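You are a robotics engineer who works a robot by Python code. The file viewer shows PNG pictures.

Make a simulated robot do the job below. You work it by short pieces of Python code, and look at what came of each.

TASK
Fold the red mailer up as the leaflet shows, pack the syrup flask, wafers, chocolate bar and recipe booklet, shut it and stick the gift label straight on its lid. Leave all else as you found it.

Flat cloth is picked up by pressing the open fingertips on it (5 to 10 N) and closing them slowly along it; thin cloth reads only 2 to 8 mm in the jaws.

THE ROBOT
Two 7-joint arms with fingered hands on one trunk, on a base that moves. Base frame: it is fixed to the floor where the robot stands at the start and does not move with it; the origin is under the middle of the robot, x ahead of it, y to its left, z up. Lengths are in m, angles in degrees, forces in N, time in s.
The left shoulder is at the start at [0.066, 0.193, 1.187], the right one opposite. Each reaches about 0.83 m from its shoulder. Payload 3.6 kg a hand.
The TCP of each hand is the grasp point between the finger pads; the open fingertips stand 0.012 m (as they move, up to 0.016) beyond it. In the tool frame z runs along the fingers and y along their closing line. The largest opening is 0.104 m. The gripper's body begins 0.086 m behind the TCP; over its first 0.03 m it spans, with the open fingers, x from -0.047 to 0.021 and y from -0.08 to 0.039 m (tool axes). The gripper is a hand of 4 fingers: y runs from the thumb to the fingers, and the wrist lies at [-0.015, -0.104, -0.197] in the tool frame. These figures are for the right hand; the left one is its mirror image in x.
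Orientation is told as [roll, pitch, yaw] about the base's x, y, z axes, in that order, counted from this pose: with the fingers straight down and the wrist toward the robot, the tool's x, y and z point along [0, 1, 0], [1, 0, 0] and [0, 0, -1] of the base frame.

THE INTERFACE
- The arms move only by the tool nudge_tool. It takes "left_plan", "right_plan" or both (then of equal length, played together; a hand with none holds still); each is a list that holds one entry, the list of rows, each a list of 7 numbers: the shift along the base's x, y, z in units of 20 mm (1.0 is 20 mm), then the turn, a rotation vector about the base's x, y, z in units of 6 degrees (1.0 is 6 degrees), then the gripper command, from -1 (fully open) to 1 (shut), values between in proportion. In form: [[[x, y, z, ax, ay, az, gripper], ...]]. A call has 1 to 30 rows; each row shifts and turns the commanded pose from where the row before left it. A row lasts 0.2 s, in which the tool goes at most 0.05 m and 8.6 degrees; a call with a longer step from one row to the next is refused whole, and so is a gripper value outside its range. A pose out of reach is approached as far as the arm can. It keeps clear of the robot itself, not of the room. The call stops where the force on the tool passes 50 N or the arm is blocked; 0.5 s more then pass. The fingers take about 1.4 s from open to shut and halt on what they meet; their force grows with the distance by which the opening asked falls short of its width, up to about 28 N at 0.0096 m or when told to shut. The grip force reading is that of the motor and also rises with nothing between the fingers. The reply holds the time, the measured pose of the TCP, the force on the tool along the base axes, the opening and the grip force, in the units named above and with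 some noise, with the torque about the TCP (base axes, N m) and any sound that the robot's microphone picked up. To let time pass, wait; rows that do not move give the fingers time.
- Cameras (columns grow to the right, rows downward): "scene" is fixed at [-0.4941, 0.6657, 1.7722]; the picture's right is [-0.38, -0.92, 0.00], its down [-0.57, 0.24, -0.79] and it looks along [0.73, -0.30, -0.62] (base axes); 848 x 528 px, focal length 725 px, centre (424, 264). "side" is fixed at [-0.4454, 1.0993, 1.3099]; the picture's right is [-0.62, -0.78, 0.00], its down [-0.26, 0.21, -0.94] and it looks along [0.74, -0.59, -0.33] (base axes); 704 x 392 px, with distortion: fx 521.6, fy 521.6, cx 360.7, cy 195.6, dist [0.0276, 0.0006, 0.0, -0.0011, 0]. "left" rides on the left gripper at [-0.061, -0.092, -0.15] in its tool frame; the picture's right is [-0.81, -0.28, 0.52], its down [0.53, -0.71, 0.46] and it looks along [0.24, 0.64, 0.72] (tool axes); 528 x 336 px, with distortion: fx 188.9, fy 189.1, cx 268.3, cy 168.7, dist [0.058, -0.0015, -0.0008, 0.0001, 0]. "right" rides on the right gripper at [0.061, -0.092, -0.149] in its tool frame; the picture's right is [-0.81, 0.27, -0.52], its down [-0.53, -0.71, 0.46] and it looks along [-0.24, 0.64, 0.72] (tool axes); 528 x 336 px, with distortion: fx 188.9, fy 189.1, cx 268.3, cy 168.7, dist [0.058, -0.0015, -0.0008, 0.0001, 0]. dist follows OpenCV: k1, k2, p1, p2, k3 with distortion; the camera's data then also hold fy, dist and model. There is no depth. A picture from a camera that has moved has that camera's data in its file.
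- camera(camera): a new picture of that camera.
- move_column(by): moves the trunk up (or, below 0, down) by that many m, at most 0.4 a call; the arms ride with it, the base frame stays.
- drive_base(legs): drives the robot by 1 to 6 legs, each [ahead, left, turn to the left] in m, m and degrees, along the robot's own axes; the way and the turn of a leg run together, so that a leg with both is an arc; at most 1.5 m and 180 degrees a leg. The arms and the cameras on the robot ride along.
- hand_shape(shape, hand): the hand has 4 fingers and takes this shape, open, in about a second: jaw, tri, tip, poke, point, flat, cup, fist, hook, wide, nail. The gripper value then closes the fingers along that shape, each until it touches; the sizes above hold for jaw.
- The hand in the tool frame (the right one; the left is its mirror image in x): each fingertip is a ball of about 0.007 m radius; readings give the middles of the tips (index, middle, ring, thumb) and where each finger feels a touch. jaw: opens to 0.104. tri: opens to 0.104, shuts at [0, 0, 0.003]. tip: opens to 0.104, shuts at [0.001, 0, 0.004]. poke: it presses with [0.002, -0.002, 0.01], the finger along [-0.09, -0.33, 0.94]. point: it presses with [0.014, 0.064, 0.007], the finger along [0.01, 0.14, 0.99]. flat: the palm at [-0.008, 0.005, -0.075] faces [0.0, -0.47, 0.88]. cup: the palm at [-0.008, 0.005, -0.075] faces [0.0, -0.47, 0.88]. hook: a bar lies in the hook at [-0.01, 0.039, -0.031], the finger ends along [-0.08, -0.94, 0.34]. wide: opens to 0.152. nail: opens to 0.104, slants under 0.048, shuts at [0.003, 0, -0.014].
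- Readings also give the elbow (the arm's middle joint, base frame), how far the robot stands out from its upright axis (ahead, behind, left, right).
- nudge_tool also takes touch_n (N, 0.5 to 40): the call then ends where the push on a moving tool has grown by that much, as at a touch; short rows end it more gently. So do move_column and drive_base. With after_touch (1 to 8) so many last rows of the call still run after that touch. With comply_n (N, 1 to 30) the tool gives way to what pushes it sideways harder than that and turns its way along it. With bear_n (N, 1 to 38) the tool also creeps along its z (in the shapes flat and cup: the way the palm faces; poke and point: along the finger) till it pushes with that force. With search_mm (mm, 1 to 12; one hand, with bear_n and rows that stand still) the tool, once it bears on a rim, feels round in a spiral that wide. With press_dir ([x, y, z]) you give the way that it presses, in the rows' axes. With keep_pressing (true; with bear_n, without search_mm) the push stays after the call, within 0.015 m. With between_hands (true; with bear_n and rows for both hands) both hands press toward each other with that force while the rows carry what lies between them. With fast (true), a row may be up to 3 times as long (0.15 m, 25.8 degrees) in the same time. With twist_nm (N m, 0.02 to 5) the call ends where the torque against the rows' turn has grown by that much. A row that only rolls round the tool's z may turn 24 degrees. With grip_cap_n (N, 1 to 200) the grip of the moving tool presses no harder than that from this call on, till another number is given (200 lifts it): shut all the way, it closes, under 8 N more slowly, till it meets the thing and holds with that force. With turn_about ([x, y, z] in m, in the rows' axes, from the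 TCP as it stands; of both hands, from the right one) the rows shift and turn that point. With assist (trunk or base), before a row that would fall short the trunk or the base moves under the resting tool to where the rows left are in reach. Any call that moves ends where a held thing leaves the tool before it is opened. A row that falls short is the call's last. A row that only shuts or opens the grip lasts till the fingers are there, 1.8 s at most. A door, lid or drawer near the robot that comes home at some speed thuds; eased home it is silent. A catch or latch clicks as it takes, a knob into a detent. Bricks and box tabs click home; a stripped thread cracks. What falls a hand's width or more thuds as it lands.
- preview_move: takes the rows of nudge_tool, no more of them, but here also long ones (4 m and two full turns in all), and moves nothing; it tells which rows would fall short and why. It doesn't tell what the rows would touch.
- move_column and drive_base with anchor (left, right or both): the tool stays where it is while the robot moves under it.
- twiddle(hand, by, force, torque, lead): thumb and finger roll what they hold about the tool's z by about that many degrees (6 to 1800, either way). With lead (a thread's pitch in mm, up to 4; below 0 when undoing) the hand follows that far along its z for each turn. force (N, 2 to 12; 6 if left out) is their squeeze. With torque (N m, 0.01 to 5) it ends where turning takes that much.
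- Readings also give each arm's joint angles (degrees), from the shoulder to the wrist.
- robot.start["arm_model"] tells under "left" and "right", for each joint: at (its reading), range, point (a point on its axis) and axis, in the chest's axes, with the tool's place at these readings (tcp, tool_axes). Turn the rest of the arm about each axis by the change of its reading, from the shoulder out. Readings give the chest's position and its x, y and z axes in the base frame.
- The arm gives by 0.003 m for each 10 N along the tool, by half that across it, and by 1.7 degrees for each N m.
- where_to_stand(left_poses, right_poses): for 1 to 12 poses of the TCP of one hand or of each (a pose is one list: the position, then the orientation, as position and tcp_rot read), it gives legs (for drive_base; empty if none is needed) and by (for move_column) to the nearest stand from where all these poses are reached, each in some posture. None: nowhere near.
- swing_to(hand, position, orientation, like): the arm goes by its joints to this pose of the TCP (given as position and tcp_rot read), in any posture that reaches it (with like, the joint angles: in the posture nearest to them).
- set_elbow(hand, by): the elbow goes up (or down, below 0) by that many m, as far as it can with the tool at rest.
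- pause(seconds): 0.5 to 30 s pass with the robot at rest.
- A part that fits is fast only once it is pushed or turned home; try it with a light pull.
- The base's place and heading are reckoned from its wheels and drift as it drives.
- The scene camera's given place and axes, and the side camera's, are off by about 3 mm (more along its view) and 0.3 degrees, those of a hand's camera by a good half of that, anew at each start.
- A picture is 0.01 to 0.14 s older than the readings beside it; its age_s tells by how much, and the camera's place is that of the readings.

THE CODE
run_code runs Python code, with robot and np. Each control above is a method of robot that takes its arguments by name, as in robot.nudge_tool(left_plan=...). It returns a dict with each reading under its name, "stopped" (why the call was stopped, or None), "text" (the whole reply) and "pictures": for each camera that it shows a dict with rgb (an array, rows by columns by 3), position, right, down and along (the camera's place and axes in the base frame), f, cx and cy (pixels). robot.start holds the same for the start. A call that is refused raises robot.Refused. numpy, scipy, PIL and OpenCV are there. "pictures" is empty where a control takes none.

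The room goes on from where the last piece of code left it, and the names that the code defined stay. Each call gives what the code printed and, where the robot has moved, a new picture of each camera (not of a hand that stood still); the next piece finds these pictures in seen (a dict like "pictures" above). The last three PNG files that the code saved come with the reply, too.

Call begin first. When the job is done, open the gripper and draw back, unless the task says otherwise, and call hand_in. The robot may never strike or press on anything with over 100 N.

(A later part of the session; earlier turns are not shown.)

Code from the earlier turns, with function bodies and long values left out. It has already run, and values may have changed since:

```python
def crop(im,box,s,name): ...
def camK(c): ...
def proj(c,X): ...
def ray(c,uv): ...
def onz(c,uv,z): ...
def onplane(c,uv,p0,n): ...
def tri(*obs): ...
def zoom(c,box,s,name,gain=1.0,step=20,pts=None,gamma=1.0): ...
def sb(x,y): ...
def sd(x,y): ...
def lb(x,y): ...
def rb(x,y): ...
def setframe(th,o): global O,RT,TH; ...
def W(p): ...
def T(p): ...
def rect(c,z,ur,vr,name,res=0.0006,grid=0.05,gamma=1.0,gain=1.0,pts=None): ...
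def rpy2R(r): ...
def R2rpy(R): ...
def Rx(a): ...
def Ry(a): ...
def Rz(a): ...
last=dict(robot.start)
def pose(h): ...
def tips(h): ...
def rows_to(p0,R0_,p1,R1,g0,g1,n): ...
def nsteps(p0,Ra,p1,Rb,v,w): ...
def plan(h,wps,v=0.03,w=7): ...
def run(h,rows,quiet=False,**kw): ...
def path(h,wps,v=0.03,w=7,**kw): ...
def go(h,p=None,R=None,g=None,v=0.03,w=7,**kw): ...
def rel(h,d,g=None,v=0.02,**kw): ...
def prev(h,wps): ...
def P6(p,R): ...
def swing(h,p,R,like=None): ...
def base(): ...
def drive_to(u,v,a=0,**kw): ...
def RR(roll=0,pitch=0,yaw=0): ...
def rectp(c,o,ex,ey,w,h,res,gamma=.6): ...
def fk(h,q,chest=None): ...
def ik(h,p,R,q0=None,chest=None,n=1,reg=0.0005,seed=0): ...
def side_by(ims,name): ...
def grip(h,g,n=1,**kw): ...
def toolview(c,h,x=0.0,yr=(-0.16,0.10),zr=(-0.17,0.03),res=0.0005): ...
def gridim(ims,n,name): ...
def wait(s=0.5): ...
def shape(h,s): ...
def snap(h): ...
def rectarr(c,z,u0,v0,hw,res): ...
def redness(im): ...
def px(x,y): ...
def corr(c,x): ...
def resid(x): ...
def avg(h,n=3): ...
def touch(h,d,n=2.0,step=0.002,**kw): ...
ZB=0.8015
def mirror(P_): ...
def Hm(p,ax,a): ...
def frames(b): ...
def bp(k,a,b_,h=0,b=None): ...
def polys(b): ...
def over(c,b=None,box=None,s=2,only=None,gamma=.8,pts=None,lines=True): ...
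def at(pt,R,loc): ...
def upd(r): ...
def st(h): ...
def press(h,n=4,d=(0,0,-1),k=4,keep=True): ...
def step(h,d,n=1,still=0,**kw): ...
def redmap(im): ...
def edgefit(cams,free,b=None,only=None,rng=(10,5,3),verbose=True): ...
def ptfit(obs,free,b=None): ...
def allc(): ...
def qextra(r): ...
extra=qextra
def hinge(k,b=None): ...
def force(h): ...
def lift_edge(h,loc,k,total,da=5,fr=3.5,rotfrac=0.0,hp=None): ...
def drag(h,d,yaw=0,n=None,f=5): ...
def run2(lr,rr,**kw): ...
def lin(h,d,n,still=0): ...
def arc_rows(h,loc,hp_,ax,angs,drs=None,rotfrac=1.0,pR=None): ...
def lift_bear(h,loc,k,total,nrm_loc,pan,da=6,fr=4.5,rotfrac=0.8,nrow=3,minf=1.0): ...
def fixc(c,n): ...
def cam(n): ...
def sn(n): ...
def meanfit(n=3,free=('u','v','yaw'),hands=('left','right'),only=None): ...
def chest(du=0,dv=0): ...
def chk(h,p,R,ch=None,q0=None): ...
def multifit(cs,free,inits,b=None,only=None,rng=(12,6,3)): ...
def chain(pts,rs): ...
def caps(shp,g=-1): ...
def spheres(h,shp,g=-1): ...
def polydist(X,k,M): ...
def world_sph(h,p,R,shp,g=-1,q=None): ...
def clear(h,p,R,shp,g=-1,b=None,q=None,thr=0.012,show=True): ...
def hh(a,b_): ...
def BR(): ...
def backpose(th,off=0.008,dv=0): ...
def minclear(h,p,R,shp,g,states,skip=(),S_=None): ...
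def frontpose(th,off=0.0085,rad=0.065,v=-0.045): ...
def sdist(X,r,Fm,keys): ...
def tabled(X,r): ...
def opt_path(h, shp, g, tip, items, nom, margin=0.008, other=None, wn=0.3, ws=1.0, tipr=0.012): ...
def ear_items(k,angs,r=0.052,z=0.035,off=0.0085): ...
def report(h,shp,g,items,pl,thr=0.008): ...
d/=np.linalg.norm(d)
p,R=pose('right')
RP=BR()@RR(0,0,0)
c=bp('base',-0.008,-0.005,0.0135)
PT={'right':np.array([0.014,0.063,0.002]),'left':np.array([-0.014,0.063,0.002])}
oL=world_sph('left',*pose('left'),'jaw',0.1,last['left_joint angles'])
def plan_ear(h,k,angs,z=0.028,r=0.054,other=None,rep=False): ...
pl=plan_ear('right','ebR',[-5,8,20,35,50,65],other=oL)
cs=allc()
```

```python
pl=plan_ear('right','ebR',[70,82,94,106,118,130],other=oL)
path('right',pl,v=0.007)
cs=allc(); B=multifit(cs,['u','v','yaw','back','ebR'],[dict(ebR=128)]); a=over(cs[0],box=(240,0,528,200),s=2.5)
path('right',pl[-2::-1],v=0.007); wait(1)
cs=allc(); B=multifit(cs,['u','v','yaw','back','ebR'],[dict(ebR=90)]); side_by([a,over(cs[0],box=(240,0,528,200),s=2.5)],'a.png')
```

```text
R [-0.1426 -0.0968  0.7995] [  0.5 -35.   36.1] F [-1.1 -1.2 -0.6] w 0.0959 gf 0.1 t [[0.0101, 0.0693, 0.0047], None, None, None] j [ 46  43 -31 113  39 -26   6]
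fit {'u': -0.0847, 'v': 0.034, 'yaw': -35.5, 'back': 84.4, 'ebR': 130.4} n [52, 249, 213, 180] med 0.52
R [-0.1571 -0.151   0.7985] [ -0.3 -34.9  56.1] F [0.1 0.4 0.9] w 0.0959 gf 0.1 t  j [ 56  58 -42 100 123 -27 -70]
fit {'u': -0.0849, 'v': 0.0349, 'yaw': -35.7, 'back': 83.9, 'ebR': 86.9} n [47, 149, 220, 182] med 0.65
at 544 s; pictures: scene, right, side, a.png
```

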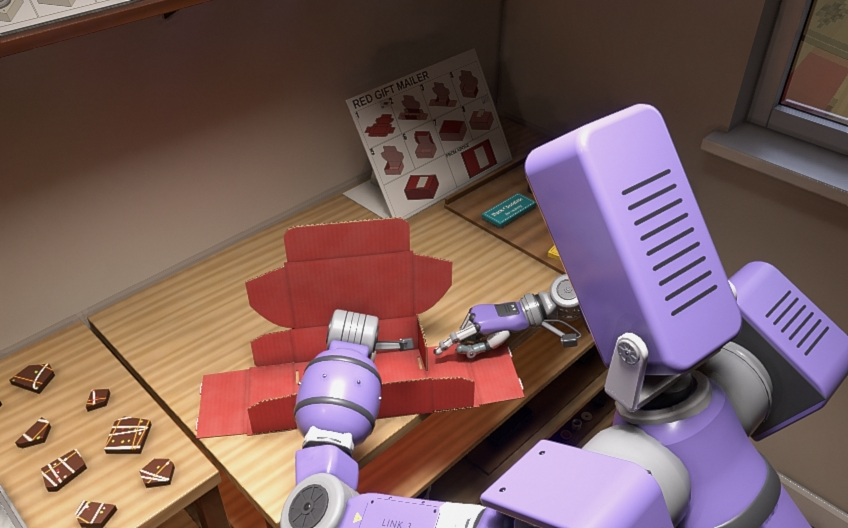

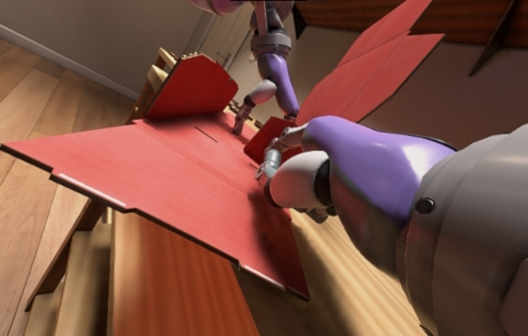

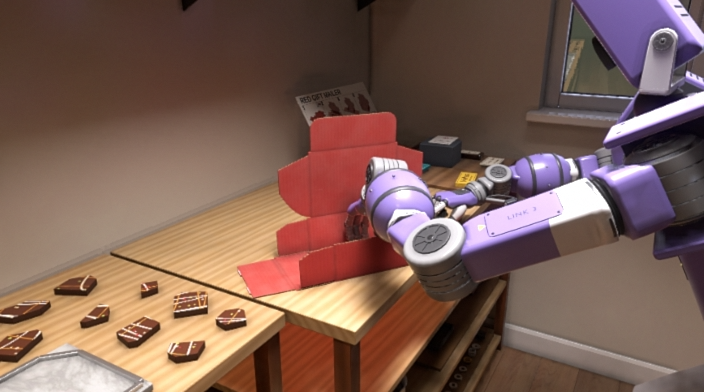

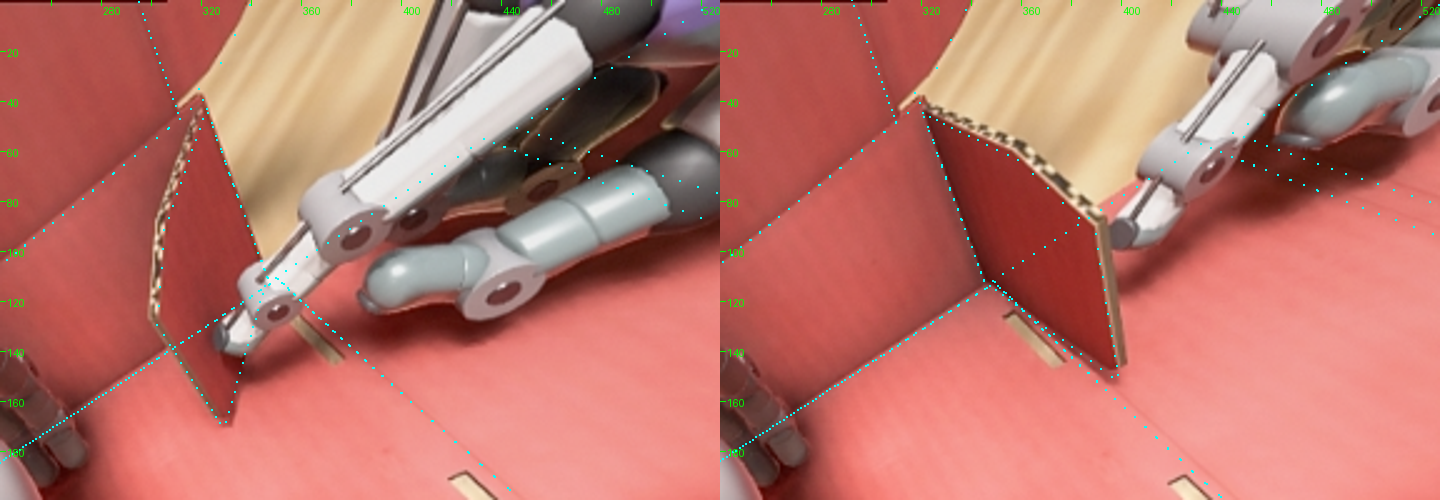

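```python
p,R=pose('right'); dd=R@np.array([0,-1,0]); dd[2]=0; dd/=np.linalg.norm(dd); go('right',p+dd*0.085+[0,0,0.025],R,quiet=True)
def boxc(X): return (np.array(X)-[B['u'],B['v'],ZB])@BR()
run('left',lin('left',BR()@[-0.020,0,0],6,2),bear_n=6,press_dir=[0,0,-1],keep_pressing=True)
for i in range(5):
    cs=allc(); B=edgefit(cs,['u','v','yaw','back','front','ebR']); print(boxc(pose('left')[0]))
    if B['front']<88: break
    run('left',lin('left',BR()@[-0.005,0,0],3,2),bear_n=6,press_dir=[0,0,-1],keep_pressing=True)
press('left',12,k=6)
oL=world_sph('left',*pose('left'),'jaw',0.1,last['left_joint angles'])
pl=plan_ear('right','efR',[-15,0,20,40,60,80,100,115,130],other=oL,rep=True)
```

```text
L [-0.0887  0.0309  0.8151] [ -0.1  -0.1 -35.2] F [ 1.1 -1.5  6.1] w 0.0471 gf 0.1 t [[-0.0102, 0.0333, 0.0124], None, None, [-0.0041, -0.036, 0.0127]] j [ 91  27 -61  90  50 -67  19]
fit {'u': -0.0861, 'v': 0.0354, 'yaw': -35.4, 'back': 83.8, 'front': 94.5, 'ebR': 88.5} n [99, 210, 230, 182] med 0.81
[ 0.0004 -0.0052  0.0136]
L [-0.0935  0.034   0.814 ] [  0.   -0.2 -35.2] F [ 1.5 -1.   5.1] w 0.0482 gf 0.1 t [[-0.011, 0.0325, 0.0122], [0.007, 0.0289, 0.0117], None, [-0.0024, -0.0367, 0.0121]] j [ 90  28 -61  92  50 -67  20]
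fit {'u': -0.0847, 'v': 0.0345, 'yaw': -35.5, 'back': 84.1, 'front': 94.2, 'ebR': 88.0} n [113, 190, 236, 186] med 0.69
[-0.0069 -0.0055  0.0125]
L [-0.096   0.0376  0.8153] [ -0.1  -0.1 -35.2] F [ 1.5 -1.4  5.9] w 0.0462 gf 0.1 t [[-0.0101, 0.0324, 0.0111], None, None, [-0.0038, -0.0351, 0.0117]] j [ 90  29 -61  93  50 -67  20]
fit {'u': -0.0841, 'v': 0.0338, 'yaw': -35.4, 'back': 84.3, 'front': 94.4, 'ebR': 88.0} n [121, 183, 233, 189] med 0.51
[-0.0119 -0.0039  0.0138]
L [-0.1013  0.0407  0.8148] [ -0.1   0.1 -35.2] F [ 0.8 -1.2  6.7] w 0.0477 gf 0.2 t [[-0.0099, 0.0303, 0.0126], [0.0088, 0.03, 0.0113], None, [-0.0033, -0.0355, 0.0123]] j [ 90  29 -61  94  50 -67  20]
fit {'u': -0.0853, 'v': 0.0349, 'yaw': -35.4, 'back': 84.0, 'front': 93.7, 'ebR': 88.2} n [134, 193, 235, 188] med 0.76
[-0.0164 -0.0046  0.0133]
L [-0.1042  0.0431  0.8149] [ -0.   -0.1 -35.3] F [ 2.6 -1.   6.1] w 0.0462 gf 0.1 t [[-0.0102, 0.0317, 0.0117], [0.0082, 0.0303, 0.0116], None, [-0.004, -0.0345, 0.0114]] j [ 90  30 -61  95  50 -67  21]
fit {'u': -0.0844, 'v': 0.034, 'yaw': -35.4, 'back': 84.2, 'front': 90.3, 'ebR': 88.0} n [137, 202, 236, 190] med 0.53
[-0.0214 -0.0041  0.0134]
L [-0.1089  0.0445  0.8152] [ -0.   -0.1 -35.3] F [ 1.9 -0.7  6.1] w 0.0475 gf 0.0 t [[-0.0104, 0.0341, 0.0118], [0.0066, 0.0288, 0.0122], None, [-0.0039, -0.0357, 0.0112]] j [ 89  31 -61  97  50 -68  21]
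L [-0.1089  0.0444  0.8155] [ -0.1   0.  -35.3] F [ 1.9 -0.7 10.8] w 0.0464 gf 0.1 t [[-0.0101, 0.0304, 0.0122], None, None, [-0.0045, -0.0354, 0.0125]] j [ 89  31 -61  96  50 -68  21]
-15 [  0. -35.  40.] right [-0.3112 -0.0612  0.7951] [ -0. -35.   5.] err 0.031 [  22.   33.  -54.  141.  127.   68. -117.] marg 3 elb [-0.64 -0.34  0.83]
     efR:1@(14,61,1)
0 [  0. -35.  40.] right [-0.3024 -0.0724  0.795 ] [ -0. -35.   5.] err 0.034 [  24.   36.  -53.  141.  130.   68. -115.] marg 3 elb [-0.63 -0.35  0.84]
     efR:2@(14,61,1)
20 [  0. -35.  48.] right [-0.2838 -0.0899  0.795 ] [ -0. -35.  12.] err 0.032 [  42.   53.  -65.  141.  138.   65. -101.] marg 3 elb [-0.56 -0.42  0.9 ]
     efR:2@(14,61,1)
40 [  0. -35.  56.] right [-0.2616 -0.101   0.7949] [  0. -35.  20.] err 0.000 [ 64.  63. -82. 139. 145.  57. -90.] marg 5 elb [-0.52 -0.45  0.97]
     efR:2@(14,61,1)
60 [  0. -35.  63.] right [-0.2381 -0.1049  0.7948] [ -0. -35.  28.] err 0.000 [ 79.  67. -92. 133. 145.  44. -84.] marg 10 elb [-0.5  -0.46  1.  ]
     efR:2@(14,61,1)
80 [  0. -35.  71.] right [-0.2156 -0.1018  0.7948] [  0. -35.  36.] err 0.000 [  90.   67. -100.  127.  142.   31.  -77.] marg 17 elb [-0.48 -0.46  1.02]
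     efR:2@(14,61,1)
100 [  0. -35.  79.] right [-0.1958 -0.0928  0.7948] [  0. -35.  44.] err 0.000 [  97.   65. -104.  119.  133.   19.  -65.] marg 24 elb [-0.47 -0.46  1.03]
     efR:2@(14,61,1)
115 [  0. -35.  86.] right [-0.1838 -0.083   0.7948] [ -0. -35.  51.] err 0.000 [ 95.  62. -98. 113. 115.   9. -49.] marg 30 elb [-0.46 -0.45  1.02]
     efR:2@(14,61,1)
130 [  0. -35.  93.] right [-0.1749 -0.0713  0.7948] [  0. -35.  57.] err 0.000 [ 58.  52. -47. 107.  96. -22. -46.] marg 36 elb [-0.5  -0.42  0.92]
     efR:2@(14,61,1)
at 556 s; pictures: scene, right, left, side
```

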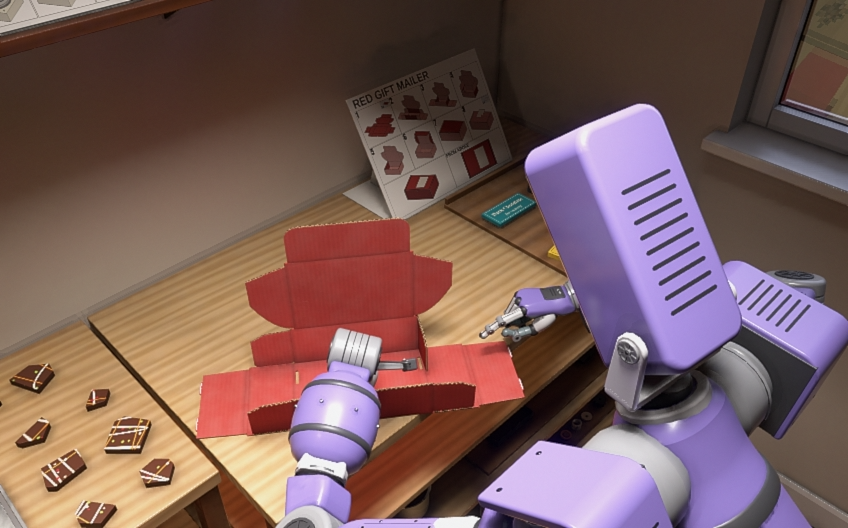

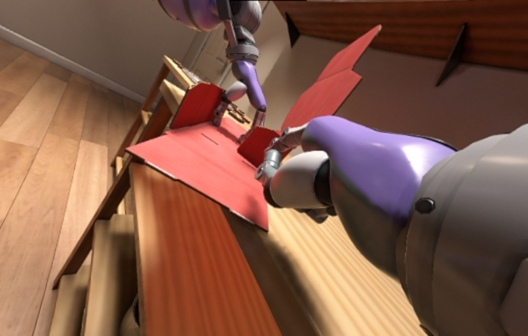

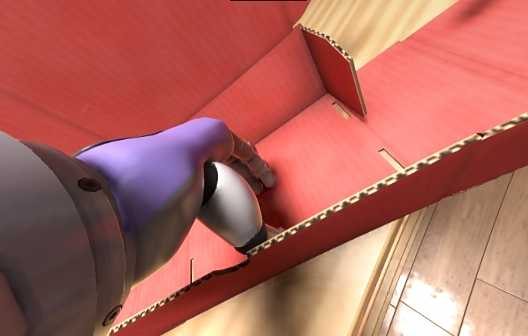

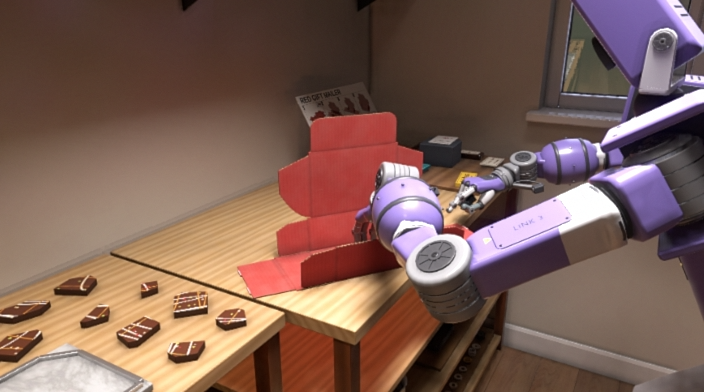

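```python
cs=allc(); B=edgefit(cs,['u','v','yaw','back','front','ebR'])
def plan_ear(h,k,angs,z=0.028,r=0.054,other=None,rep=False,y0=78):
    s=1 if h=='right' else -1
    it=ear_items(k,angs,r,z)
    nom=[(0,-33,s*(np.interp(a,[0,60,135],[110,95,70]) if k[1]=='b' else np.interp(a,[0,90,135],[y0,85,100]))) for a in angs]
    pl=opt_path(h,'point',-1,PT[h],it,nom,other=other)
    if rep: report(h,'point',-1,it,pl)
    return [(p,R) for p,R,_ in pl]
pl=plan_ear('right','efR',[-15,0,20,40,60,80,100,115,132],other=oL,rep=True)
```

```text
fit {'u': -0.0851, 'v': 0.0347, 'yaw': -35.4, 'back': 84.4, 'front': 85.7, 'ebR': 88.0} n [140, 201, 245, 193] med 0.66
-15 [ -9. -35.  64.] right [-0.2975 -0.0814  0.7916] [-10. -39.  34.] err 0.000 [ 47.  62. -73. 140. 131.  50. -99.] marg 4 elb [-0.56 -0.45  0.94]
     efR:0@(14,61,1)
0 [ -8. -35.  65.] right [-0.2884 -0.0932  0.793 ] [ -9. -38.  35.] err 0.000 [ 56.  66. -80. 139. 132.  48. -94.] marg 4 elb [-0.54 -0.46  0.97]
     efR:1@(14,61,1)
20 [ -7. -35.  68.] right [-0.2715 -0.1055  0.795 ] [ -9. -38.  37.] err 0.000 [ 64.  70. -83. 137. 134.  42. -89.] marg 7 elb [-0.53 -0.47  0.99]
     efR:1@(14,61,1)
40 [ -7. -35.  70.] right [-0.2517 -0.1116  0.7968] [ -8. -37.  39.] err 0.000 [ 73.  71. -88. 134. 136.  36. -85.] marg 10 elb [-0.52 -0.47  1.01]
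     efR:2@(14,61,1)
60 [ -6. -35.  73.] right [-0.2314 -0.111   0.7983] [ -7. -36.  41.] err 0.000 [ 82.  70. -94. 130. 138.  32. -82.] marg 14 elb [-0.51 -0.47  1.02]
     efR:2@(14,61,1)
80 [ -6. -35.  75.] right [-0.2128 -0.104   0.7993] [ -7. -36.  43.] err 0.000 [ 90.  68. -99. 126. 139.  28. -79.] marg 17 elb [-0.49 -0.47  1.02]
     efR:2@(14,61,1)
100 [ -5. -34.  80.] right [-0.196  -0.0929  0.8001] [ -6. -35.  48.] err 0.000 [  98.   65. -105.  121.  136.   22.  -73.] marg 22 elb [-0.47 -0.46  1.03]
     efR:2@(14,61,1)
115 [ -5. -34.  86.] right [-0.185  -0.0826  0.8004] [ -6. -35.  53.] err 0.000 [ 102.   62. -106.  116.  127.   14.  -63.] marg 27 elb [-0.45 -0.45  1.04]
     efR:2@(14,61,1)
132 [ -4. -34.  92.] right [-0.1765 -0.0689  0.8004] [ -5. -34.  59.] err 0.000 [ 96.  60. -96. 111. 102.   3. -40.] marg 32 elb [-0.45 -0.44  1.02]
     efR:2@(14,61,1)
at 556 s; pictures: none, as the robot has not moved
```

```python
p,R=pl[0]; dd=R@np.array([0,-1,0]); dd[2]=0; dd/=np.linalg.norm(dd)
pre=[(p+BR()@[0.0,-0.075,0.02],R),(p+BR()@[-0.003,-0.035,0.003],R),(p,R)]
for a in pre: clear('right',a[0],a[1],'point',thr=0.02)
rows=plan('right',pre+pl[1:],0.04,8); print(len(rows))
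r=robot.preview_move(right_plan=[rows[:30]]); print(r['text'][:600])
```

```text
efR:15@(14,61,1)
15
right hand would fall short: row 4 (row 4: joint 4 at its end (1 is at the shoulder); short by 0.018 m and 3.0 degrees; another posture of the arm reaches the last pose; with assist the robot looks for a place from which the rows are in reach)
right fingertips at the last pose, as now bent (base frame): [[0.305, 0.352, 0.833], [0.309, 0.26, 0.844], [0.323, 0.253, 0.848], [0.292, 0.313, 0.838]]
at 556 s; pictures: scene, side
```

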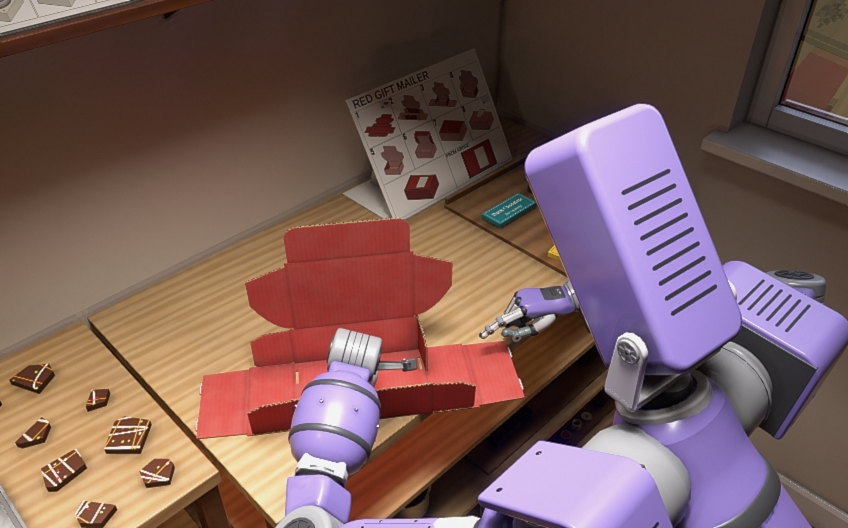

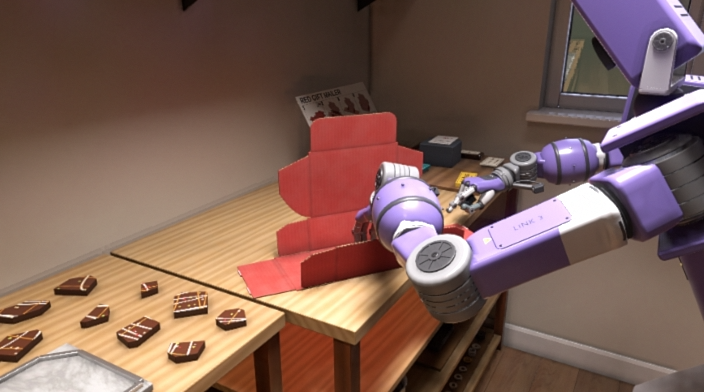

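```python
r=upd(robot.move_column(by=0.08,anchor='both')); extra(r); st('left'); st('right')
press('left',12,k=6)
cs=allc(); B=edgefit(cs,['u','v','yaw','back','front','ebR'])
oL=world_sph('left',*pose('left'),'jaw',0.1,last['left_joint angles'])
pl=plan_ear('right','efR',[-15,0,20,40,60,80,100,115,132],other=oL)
p,R=pl[0]; pre=[(p+BR()@[0.0,-0.075,0.02],R),(p+BR()@[-0.003,-0.035,0.003],R),(p,R)]
rows=plan('right',pre+pl[1:],0.04,8); print(len(rows))
r=robot.preview_move(right_plan=[rows[:30]]); print(r['text'][:400])
```

```text
L [-0.1087  0.0438  0.8149] [ -0.   -0.5 -35.3] F [ 0.1  1.4 12.7] w 0.047 gf 0.1 t [[-0.01, 0.0311, 0.0117], [0.0081, 0.0289, 0.0124], None, [-0.0039, -0.036, 0.0107]] j [ 79  28 -65  86  47 -56  17]
R [-0.2053 -0.2195  0.823 ] [ -0.3 -34.8  56. ] F [-0.1  0.5  0.3] w 0.0959 gf 0.1 t  j [ 35  59 -28  92 137 -38 -91]
L [-0.109   0.0442  0.8152] [ -0.   -0.1 -35.3] F [ 0.5  0.1 11.7] w 0.0475 gf 0.1 t [[-0.0089, 0.0334, 0.0123], [0.0087, 0.0291, 0.0114], None, [-0.0048, -0.0346, 0.0118]] j [ 80  28 -65  86  47 -56  17]
fit {'u': -0.0854, 'v': 0.0349, 'yaw': -35.4, 'back': 84.3, 'front': 85.1, 'ebR': 87.9} n [139, 209, 246, 218] med 0.75
15
every row is in reach
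right fingertips at the last pose, as now bent (base frame): [[0.307, 0.353, 0.836], [0.311, 0.261, 0.846], [0.325, 0.254, 0.85], [0.294, 0.314, 0.84]]
at 559 s; pictures: scene, side
```

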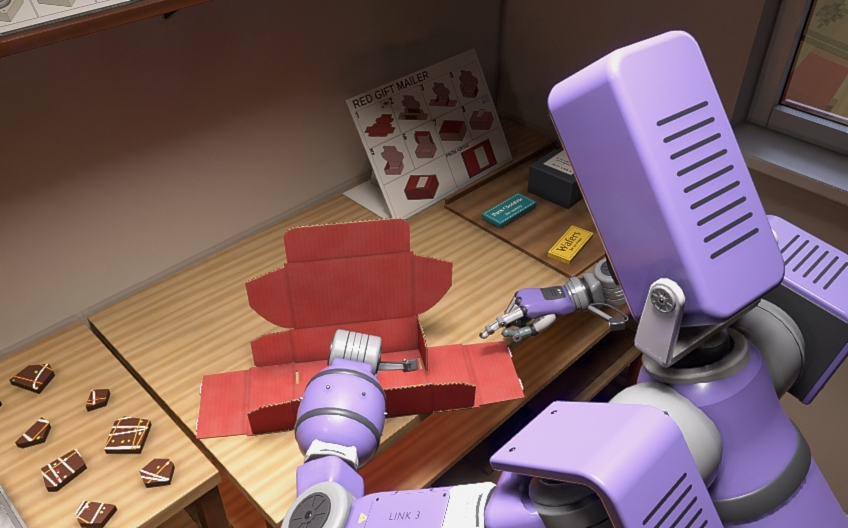

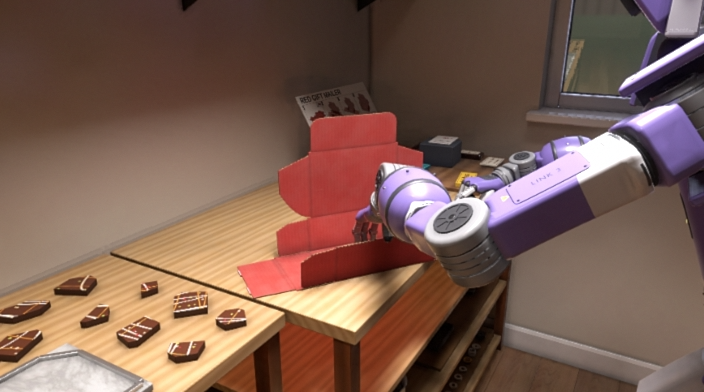

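```python
path('right',pre,v=0.02); path('right',pl[1:5],v=0.007); st('left')
cs=allc(); B=multifit(cs,['u','v','yaw','front','efR'],[dict(efR=60)]); a=over(cs[0],box=(240,0,528,260),s=2)
if np.linalg.norm(force('right'))<3.5:
    path('right',pl[5:],v=0.007)
    cs=allc(); B=multifit(cs,['u','v','yaw','front','efR'],[dict(efR=130)]); b_=over(cs[0],box=(240,0,528,260),s=2)
    path('right',pl[-2:3:-1],v=0.007); wait(1)
    cs=allc(); B=multifit(cs,['u','v','yaw','front','efR','ebR'],[dict(efR=90)]); side_by([a,b_,over(cs[0],box=(240,0,528,260),s=2)],'a.png')
```

```text
R [-0.2974 -0.0823  0.793 ] [-10.  -39.4  34.3] F [ 0.4  0.2 -0.1] w 0.0959 gf 0.1 t  j [   7   39  -32  123  130   19 -117]
R [-0.2323 -0.1119  0.7976] [ -7.5 -36.5  41.4] F [-1.5 -0.3  0.1] w 0.0959 gf 0.1 t [[0.0095, 0.0695, 0.0053], None, None, None] j [  30   53  -44  114  145   12 -109]
L [-0.1078  0.0441  0.815 ] [ -0.2   0.1 -35.3] F [-0.8 -0.7 12.8] w 0.0458 gf 0.0 t [[-0.0102, 0.032, 0.0118], [0.008, 0.0293, 0.0122], None, [-0.0041, -0.0347, 0.0119]] j [ 79  28 -65  86  47 -56  17]
fit {'u': -0.0846, 'v': 0.0343, 'yaw': -35.4, 'front': 87.7, 'efR': 61.4} n [148, 211, 238, 221] med 0.56
R [-0.1764 -0.0667  0.802 ] [ -5.5 -33.9  59.2] F [ 0.5 -0.7  0.6] w 0.0 gf 0.0 t [[0.0177, 0.0696, 0.0052], None, None, None] j [ 63  50 -69  96 135  -8 -89]
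fit {'u': -0.0864, 'v': 0.0354, 'yaw': -35.5, 'front': 85.2, 'efR': 135.7} n [132, 132, 231, 223] med 0.80
R [-0.2313 -0.1099  0.798 ] [ -7.  -36.6  41.1] F [ 0.5 -0.   0.6] w 0.096 gf 0.1 t  j [ 40  57 -57 114 129  17 -88]
fit {'u': -0.0851, 'v': 0.0351, 'yaw': -35.5, 'front': 85.3, 'efR': 95.1, 'ebR': 88.2} n [141, 210, 245, 224] med 0.72
at 573 s; pictures: scene, right, side, a.png
```

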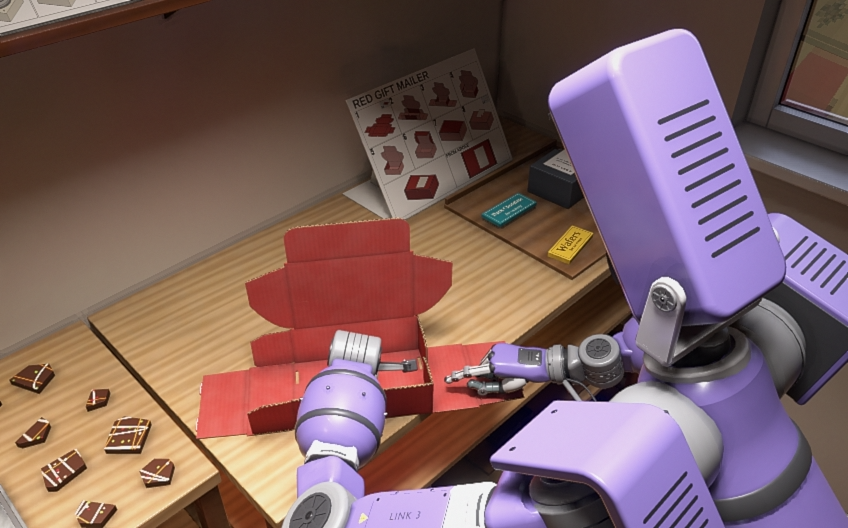

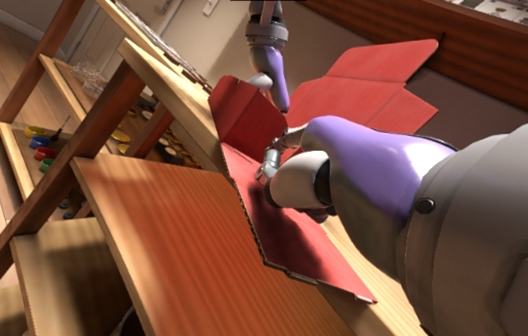

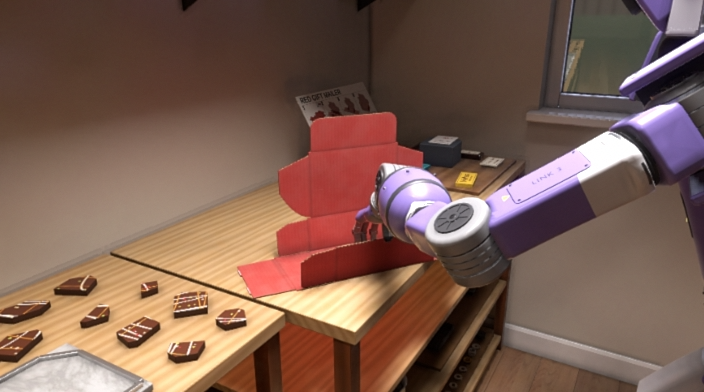

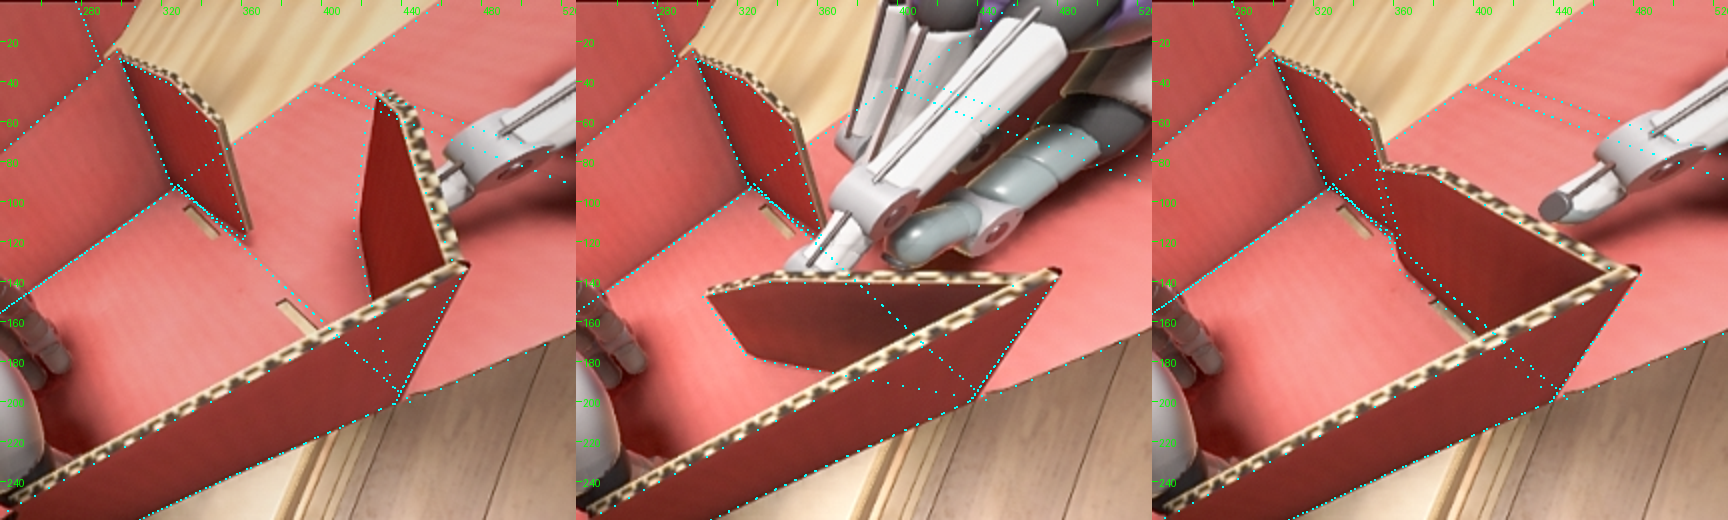

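```python
p,R=pose('right'); dd=R@np.array([0,-1,0]); dd[2]=0; dd/=np.linalg.norm(dd); go('right',p+dd*0.07+[0,0,0.025],R,quiet=True)
run('left',lin('left',BR()@[0.022,0.0,0],5,0)+lin('left',BR()@[0.0,0.048,0],8,2),bear_n=5,press_dir=[0,0,-1],keep_pressing=True); press('left',12,k=5)
cs=allc(); B=edgefit(cs,['u','v','yaw','back','front','efR','ebR','lid']); print(boxc(pose('left')[0]))
def backpose(th,off=0.0085,dv=0):
    b=dict(B,back=th); c=bp('back',0.140,-0.092+dv,-off,b); R=BR()@RR(0,-30,104); return at(c,R,PT['right']),R
p,R=backpose(80,0.014,-0.11); chk('right',p,R); clear('right',p,R,'point',thr=0.02); p2,_=backpose(80,0.014); chk('right',p2,R); clear('right',p2,R,'point',thr=0.02)
rows=plan('right',[(p+BR()@[-0.03,-0.04,0],R),(p,R),(p2,R)],0.04,8); print(robot.preview_move(right_plan=[rows])['text'][:300])
```

```text
L [-0.0644  0.0709  0.8157] [ -0.2  -0.1 -35.4] F [-1.  -1.4  4.7] w 0.0457 gf 0.0 t [[-0.0104, 0.031, 0.0123], None, None, None] j [ 82  26 -63  73  55 -53   5]
L [-0.064   0.0711  0.8157] [ -0.2  -0.2 -35.4] F [-1.8 -1.  10.8] w 0.0466 gf 0.2 t [[-0.0092, 0.0317, 0.0124], None, None, [-0.0035, -0.0344, 0.0124]] j [ 82  25 -63  72  55 -52   5]
fit {'u': -0.086, 'v': 0.0357, 'yaw': -35.5, 'back': 83.4, 'front': 85.6, 'efR': 95.8, 'ebR': 88.1, 'lid': 7.2} n [84, 253, 241, 207] med 0.74
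[-0.0027  0.0416  0.0142]
right [-0.1285 -0.2443  0.8321] [ -0. -30.  68.] err 0.000 [ 58.  36. -14.  58. 105. -77. -86.] marg 38 elb [-0.47 -0.37  0.98]
     
right [-0.0646 -0.1547  0.8321] [ -0. -30.  68.] err 0.000 [ 71.  24. -21.  46.  99. -71. -86.] marg 43 elb [-0.4  -0.31  1.  ]
     back:10@(14,61,1) lid:13@(12,56,-12) dustR:14@(12,54,-16) ebR:15@(12,54,-16)
every row is in reach
right fingertips at the last pose, as now bent (base frame): [[0.433, 0.314, 0.863], [0.458, 0.226, 0.878], [0.473, 0.222, 0.881], [0.43, 0.274, 0.871]]
at 579 s; pictures: scene, right, left, side
```

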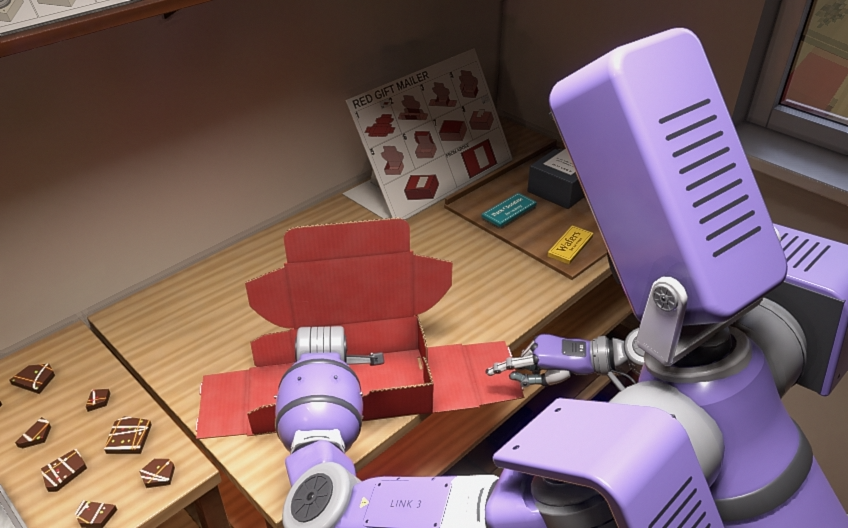

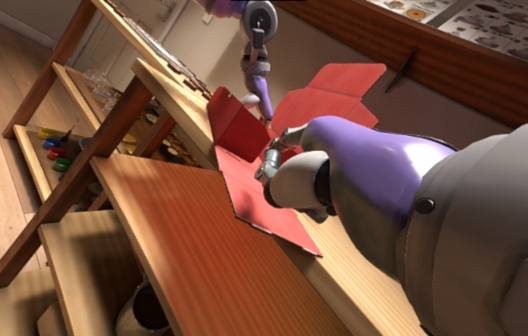

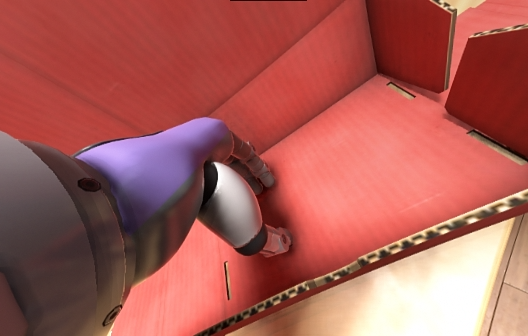

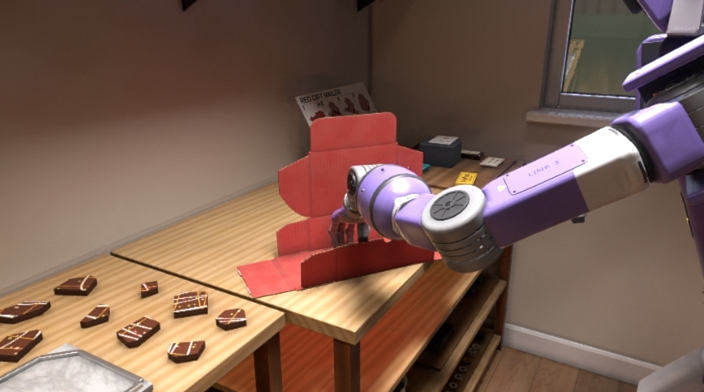

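```python
path('right',[(p+BR()@[-0.03,-0.04,0],R),(p,R),(p2,R)],v=0.025)
path('right',[backpose(t) for t in(84,87,89.5)],v=0.003); cs=allc(); B=edgefit(cs[1:],['u','v','yaw','back','lid'],b=dict(B,back=89))
path('right',[(p2,R),(p,R)],v=0.015,quiet=True); cs=allc(); B=edgefit(cs[1:],['u','v','yaw','back','lid','front'])
def fpose(th,off=0.0085,dv=0):
    b=dict(B,front=th); c=bp('front',-0.140,-0.098+dv,-off,b); R=BR()@RR(0,-25,52); return at(c,R,PT['right']),R
pf,Rf=fpose(82,0.014); chk('right',pf,Rf); clear('right',pf,Rf,'point',thr=0.02)
wp=[(p+BR()@[-0.06,-0.02,0.0],R),(pf+BR()@[-0.01,-0.09,0.01],BR()@RR(0,-25,65)),(pf+BR()@[-0.01,-0.03,0.0],Rf),(pf,Rf)]
for a in wp: clear('right',a[0],a[1],'point',thr=0.02)
print(robot.preview_move(right_plan=[plan('right',wp,0.04,8)])['text'][:300])
```

```text
R [-0.0651 -0.1532  0.8319] [ -0.2 -30.2  68. ] F [-1.2  1.   0. ] w 0.096 gf 0.0 t  j [  96   38 -101   48   -4   51   71]
R [-0.0776 -0.1468  0.8352] [  0.  -29.8  69. ] F [-0.2  0.1  0.3] w 0.096 gf 0.1 t [[0.0196, 0.0642, 0.0012], None, None, None] j [  97   40 -102   54   -5   48   72]
fit {'u': -0.0844, 'v': 0.0336, 'yaw': -35.4, 'back': 90.7, 'lid': 6.6} n [202, 238, 205] med 0.50
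fit {'u': -0.0846, 'v': 0.0342, 'yaw': -35.5, 'back': 91.8, 'lid': 5.4, 'front': 82.8} n [263, 253, 209] med 0.49
right [-0.2737 -0.018   0.8379] [ -0. -25.  16.] err 0.000 [ 45.  37. -65. 132. -21. -70.  63.] marg 12 elb [-0.53 -0.36  0.94]
     front:8@(14,61,1) efR:12@(13,57,-7)
     
     
     
     front:8@(14,61,1) efR:12@(13,57,-7)
every row is in reach
right fingertips at the last pose, as now bent (base frame): [[0.239, 0.355, 0.863], [0.185, 0.283, 0.885], [0.191, 0.269, 0.889], [0.205, 0.334, 0.875]]
at 586 s; pictures: scene, right, side
```

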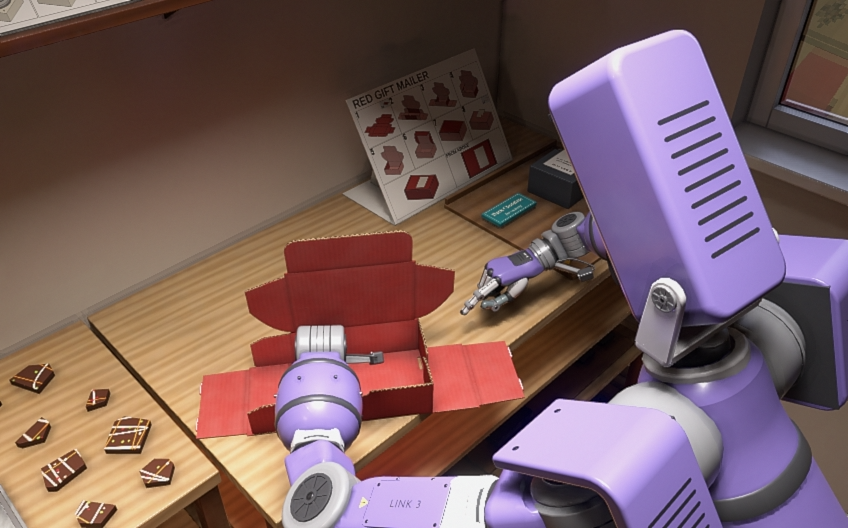

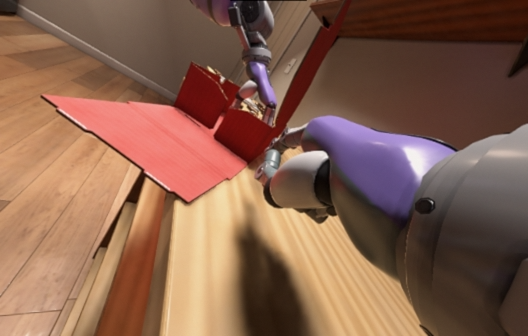

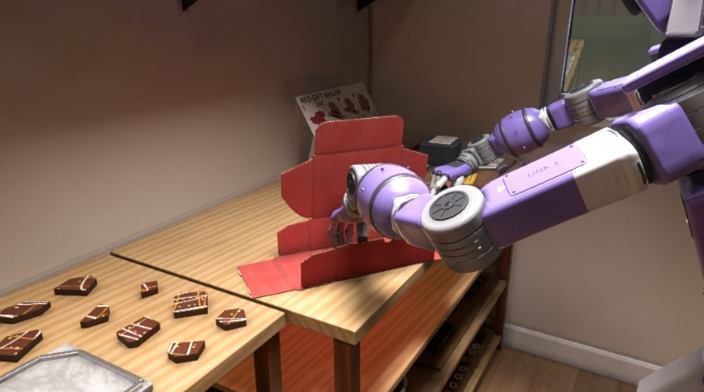

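```python
path('right',wp,v=0.03)
path('right',[fpose(t) for t in(84,86,88.5)],v=0.003); cs=allc(); B=edgefit(cs[1:],['u','v','yaw','front'],b=dict(B,front=88))
path('right',wp[:0:-1],v=0.02,quiet=True)
for i in range(6):
    run('left',lin('left',BR()@[0.01 if i==0 else 0.003,0,0],3,2),bear_n=6,press_dir=[0,0,-1],keep_pressing=True,quiet=True)
    cs=allc(); B=edgefit(cs[1:],['u','v','yaw','back','lid','front']); print(boxc(pose('left')[0]))
    if B['back']<87.2: break
press('left',12,k=5)
cs=allc(); B=edgefit(cs,['u','v','yaw','back','lid','front','efR','ebR'])
print([round(boxc(bp('lid',a,-0.1))[0],4) for a in(.154,.19,.235)])
```

```text
R [-0.2758 -0.0188  0.8369] [  0.1 -25.3  16.3] F [-0.6 -0.2 -0.1] w 0.096 gf 0.0 t  j [ 30  30 -50 132 -21 -63  48]
R [-0.2626 -0.0249  0.841 ] [  0.1 -25.3  16.4] F [-0.5 -0.8  0.4] w 0.096 gf 0.0 t [[0.0112, 0.0698, 0.0047], None, None, None] j [ 32  30 -48 131 -18 -63  47]
fit {'u': -0.0847, 'v': 0.0342, 'yaw': -35.4, 'front': 84.2} n [189, 239, 211] med 0.58
fit {'u': -0.0845, 'v': 0.0342, 'yaw': -35.3, 'back': 91.1, 'lid': 6.4, 'front': 85.8} n [223, 243, 213] med 0.50
[0.0054 0.0438 0.0136]
fit {'u': -0.0845, 'v': 0.0343, 'yaw': -35.4, 'back': 91.1, 'lid': 6.4, 'front': 85.6} n [218, 243, 214] med 0.51
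[0.0084 0.0432 0.0148]
fit {'u': -0.0846, 'v': 0.0343, 'yaw': -35.4, 'back': 91.1, 'lid': 6.5, 'front': 85.9} n [219, 243, 218] med 0.49
[0.0113 0.0424 0.0151]
fit {'u': -0.0845, 'v': 0.0342, 'yaw': -35.4, 'back': 88.4, 'lid': 6.1, 'front': 86.0} n [220, 241, 212] med 0.50
[0.0152 0.0437 0.0139]
fit {'u': -0.0845, 'v': 0.0343, 'yaw': -35.4, 'back': 86.8, 'lid': 6.3, 'front': 86.3} n [222, 239, 213] med 0.48
[0.0161 0.0438 0.013 ]
L [-0.0441  0.0591  0.8157] [ -0.1  -0.2 -35.4] F [-1.7  1.  11. ] w 0.0478 gf 0.1 t [[-0.0099, 0.0332, 0.0117], [0.0095, 0.0289, 0.0125], None, [-0.0049, -0.0358, 0.0124]] j [ 84  21 -63  65  56 -52   2]
fit {'u': -0.0845, 'v': 0.0343, 'yaw': -35.4, 'back': 84.4, 'lid': 5.8, 'front': 86.2, 'efR': 108.4, 'ebR': 85.8} n [12, 227, 245, 210] med 0.53
[np.float64(0.0838), np.float64(0.0837), np.float64(0.0836)]
at 603 s; pictures: scene, right, left, side
```

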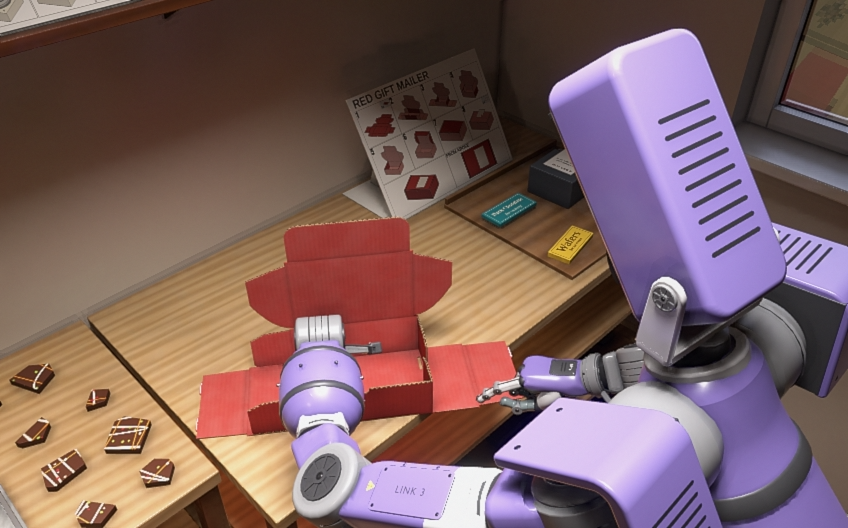

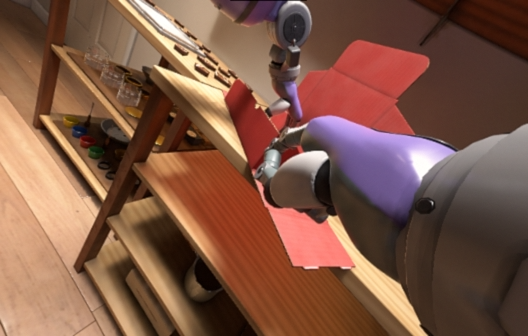

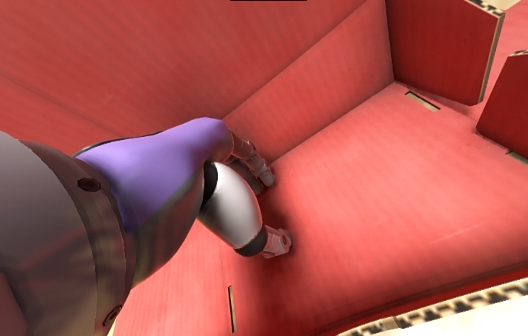

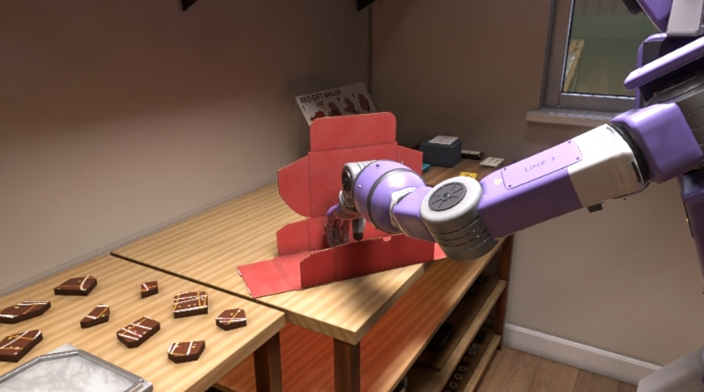

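```python
B['efR']=95; B['ebR']=88
over(cs[0],box=(300,0,528,220),s=3).save('a.png')
def side_items(n,sts,u=-0.02,r=0.056,off=0.0085):
    s=1 if n=='L' else -1; o=[]
    for a,ph in sts:
        b=dict(B); b['side'+n]=a; b['rim'+n]=min(ph*0.55,90); b['in'+n]=ph-b['rim'+n]; o.append((b,bp('in'+n,u,s*(0.2035+r),-off,b),'side'+n))
    return o
oL=world_sph('left',*pose('left'),'jaw',0.1,last['left_joint angles'])
sts=[(-2,0),(6,6),(16,16),(30,30),(45,34),(60,34),(75,34),(88,34)]
itA=side_items('R',sts); plA=opt_path('right','point',-1,PT['right'],itA,[(0,np.interp(a+ph,[0,60,125],[-85,-60,-35]),85) for a,ph in sts],other=oL,margin=0.005)
report('right','point',-1,itA,plA)
p,R,_=plA[0]; pre=[(p+BR()@[0,-0.07,0.06],BR()@RR(0,-55,80)),(p+BR()@[0,-0.055,-0.004],R),(p+[0,0,-0.004],R)]
for a in pre: clear('right',a[0],a[1],'point',thr=0.02)
print(robot.preview_move(right_plan=[plan('right',pre+[(p,R) for p,R,_ in plA],0.05,12)[:30]])['text'][:300])
```

```text
-2 [  0. -85.  85.] right [-0.245  -0.1801  0.7255] [  0. -85.  50.] err 0.085 [ 46.  17. -23.  11. -13. 104.  32.] marg 9 elb [-0.5  -0.27  0.91]
     inR:2@(14,61,1)
6 [  0. -80.  85.] right [-0.2488 -0.1846  0.7525] [  0. -80.  50.] err 0.000 [ 37.  29. -35.  41.   2.  88.  32.] marg 26 elb [-0.55 -0.33  0.91]
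     inR:2@(14,61,1)
16 [  0. -72.  85.] right [-0.25   -0.185   0.7894] [ -0. -72.  50.] err 0.000 [ 26.  41. -30.  70.   1.  66.  35.] marg 49 elb [-0.6  -0.38  0.94]
     inR:2@(14,61,1)
30 [  0. -60.  85.] right [-0.2426 -0.1729  0.8365] [ -0. -60.  50.] err 0.000 [ 22.  54. -31.  94.   6.  41.  36.] marg 49 elb [-0.61 -0.44  0.99]
     inR:2@(14,61,1)
45 [  0. -53.  85.] right [-0.2292 -0.153   0.8677] [ -0. -53.  50.] err 0.000 [ 27.  61. -34. 106.   6.  25.  41.] marg 38 elb [-0.6  -0.45  1.02]
     inR:2@(14,61,1)
60 [  0. -47.  85.] right [-0.2135 -0.1301  0.8882] [  0. -47.  50.] err 0.000 [ 39.  63. -43. 112.   2.  13.  50.] marg 32 elb [-0.57 -0.46  1.03]
     inR:2@(14,61,1)
75 [  0. -41.  85.] right [-0.1957 -0.1044  0.9001] [  0. -41.  50.] err 0.000 [ 61.  65. -63. 114.  10.   2.  49.] marg 29 elb [-0.52 -0.46  1.06]
     inR:2@(14,61,1)
88 [  0. -36.  85.] right [-0.1796 -0.0813  0.9031] [ -0. -36.  50.] err 0.000 [ 59.  58. -54. 114.  65. -13.  -7.] marg 30 elb [-0.51 -0.44  1.03]
     inR:2@(14,61,1)
     
     
     inR:11@(14,61,1)
right hand would fall short: row 7, 8, 9, 10 (row 7: the arm is stretched; short by 0.011 m and 5.0 degrees; another posture of the arm reaches the last pose; with assist the robot looks for a place from which the rows are in reach)
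right fingertips at the last pose, as now bent (base frame): [[0.31
at 603 s; pictures: scene, side, a.png
```

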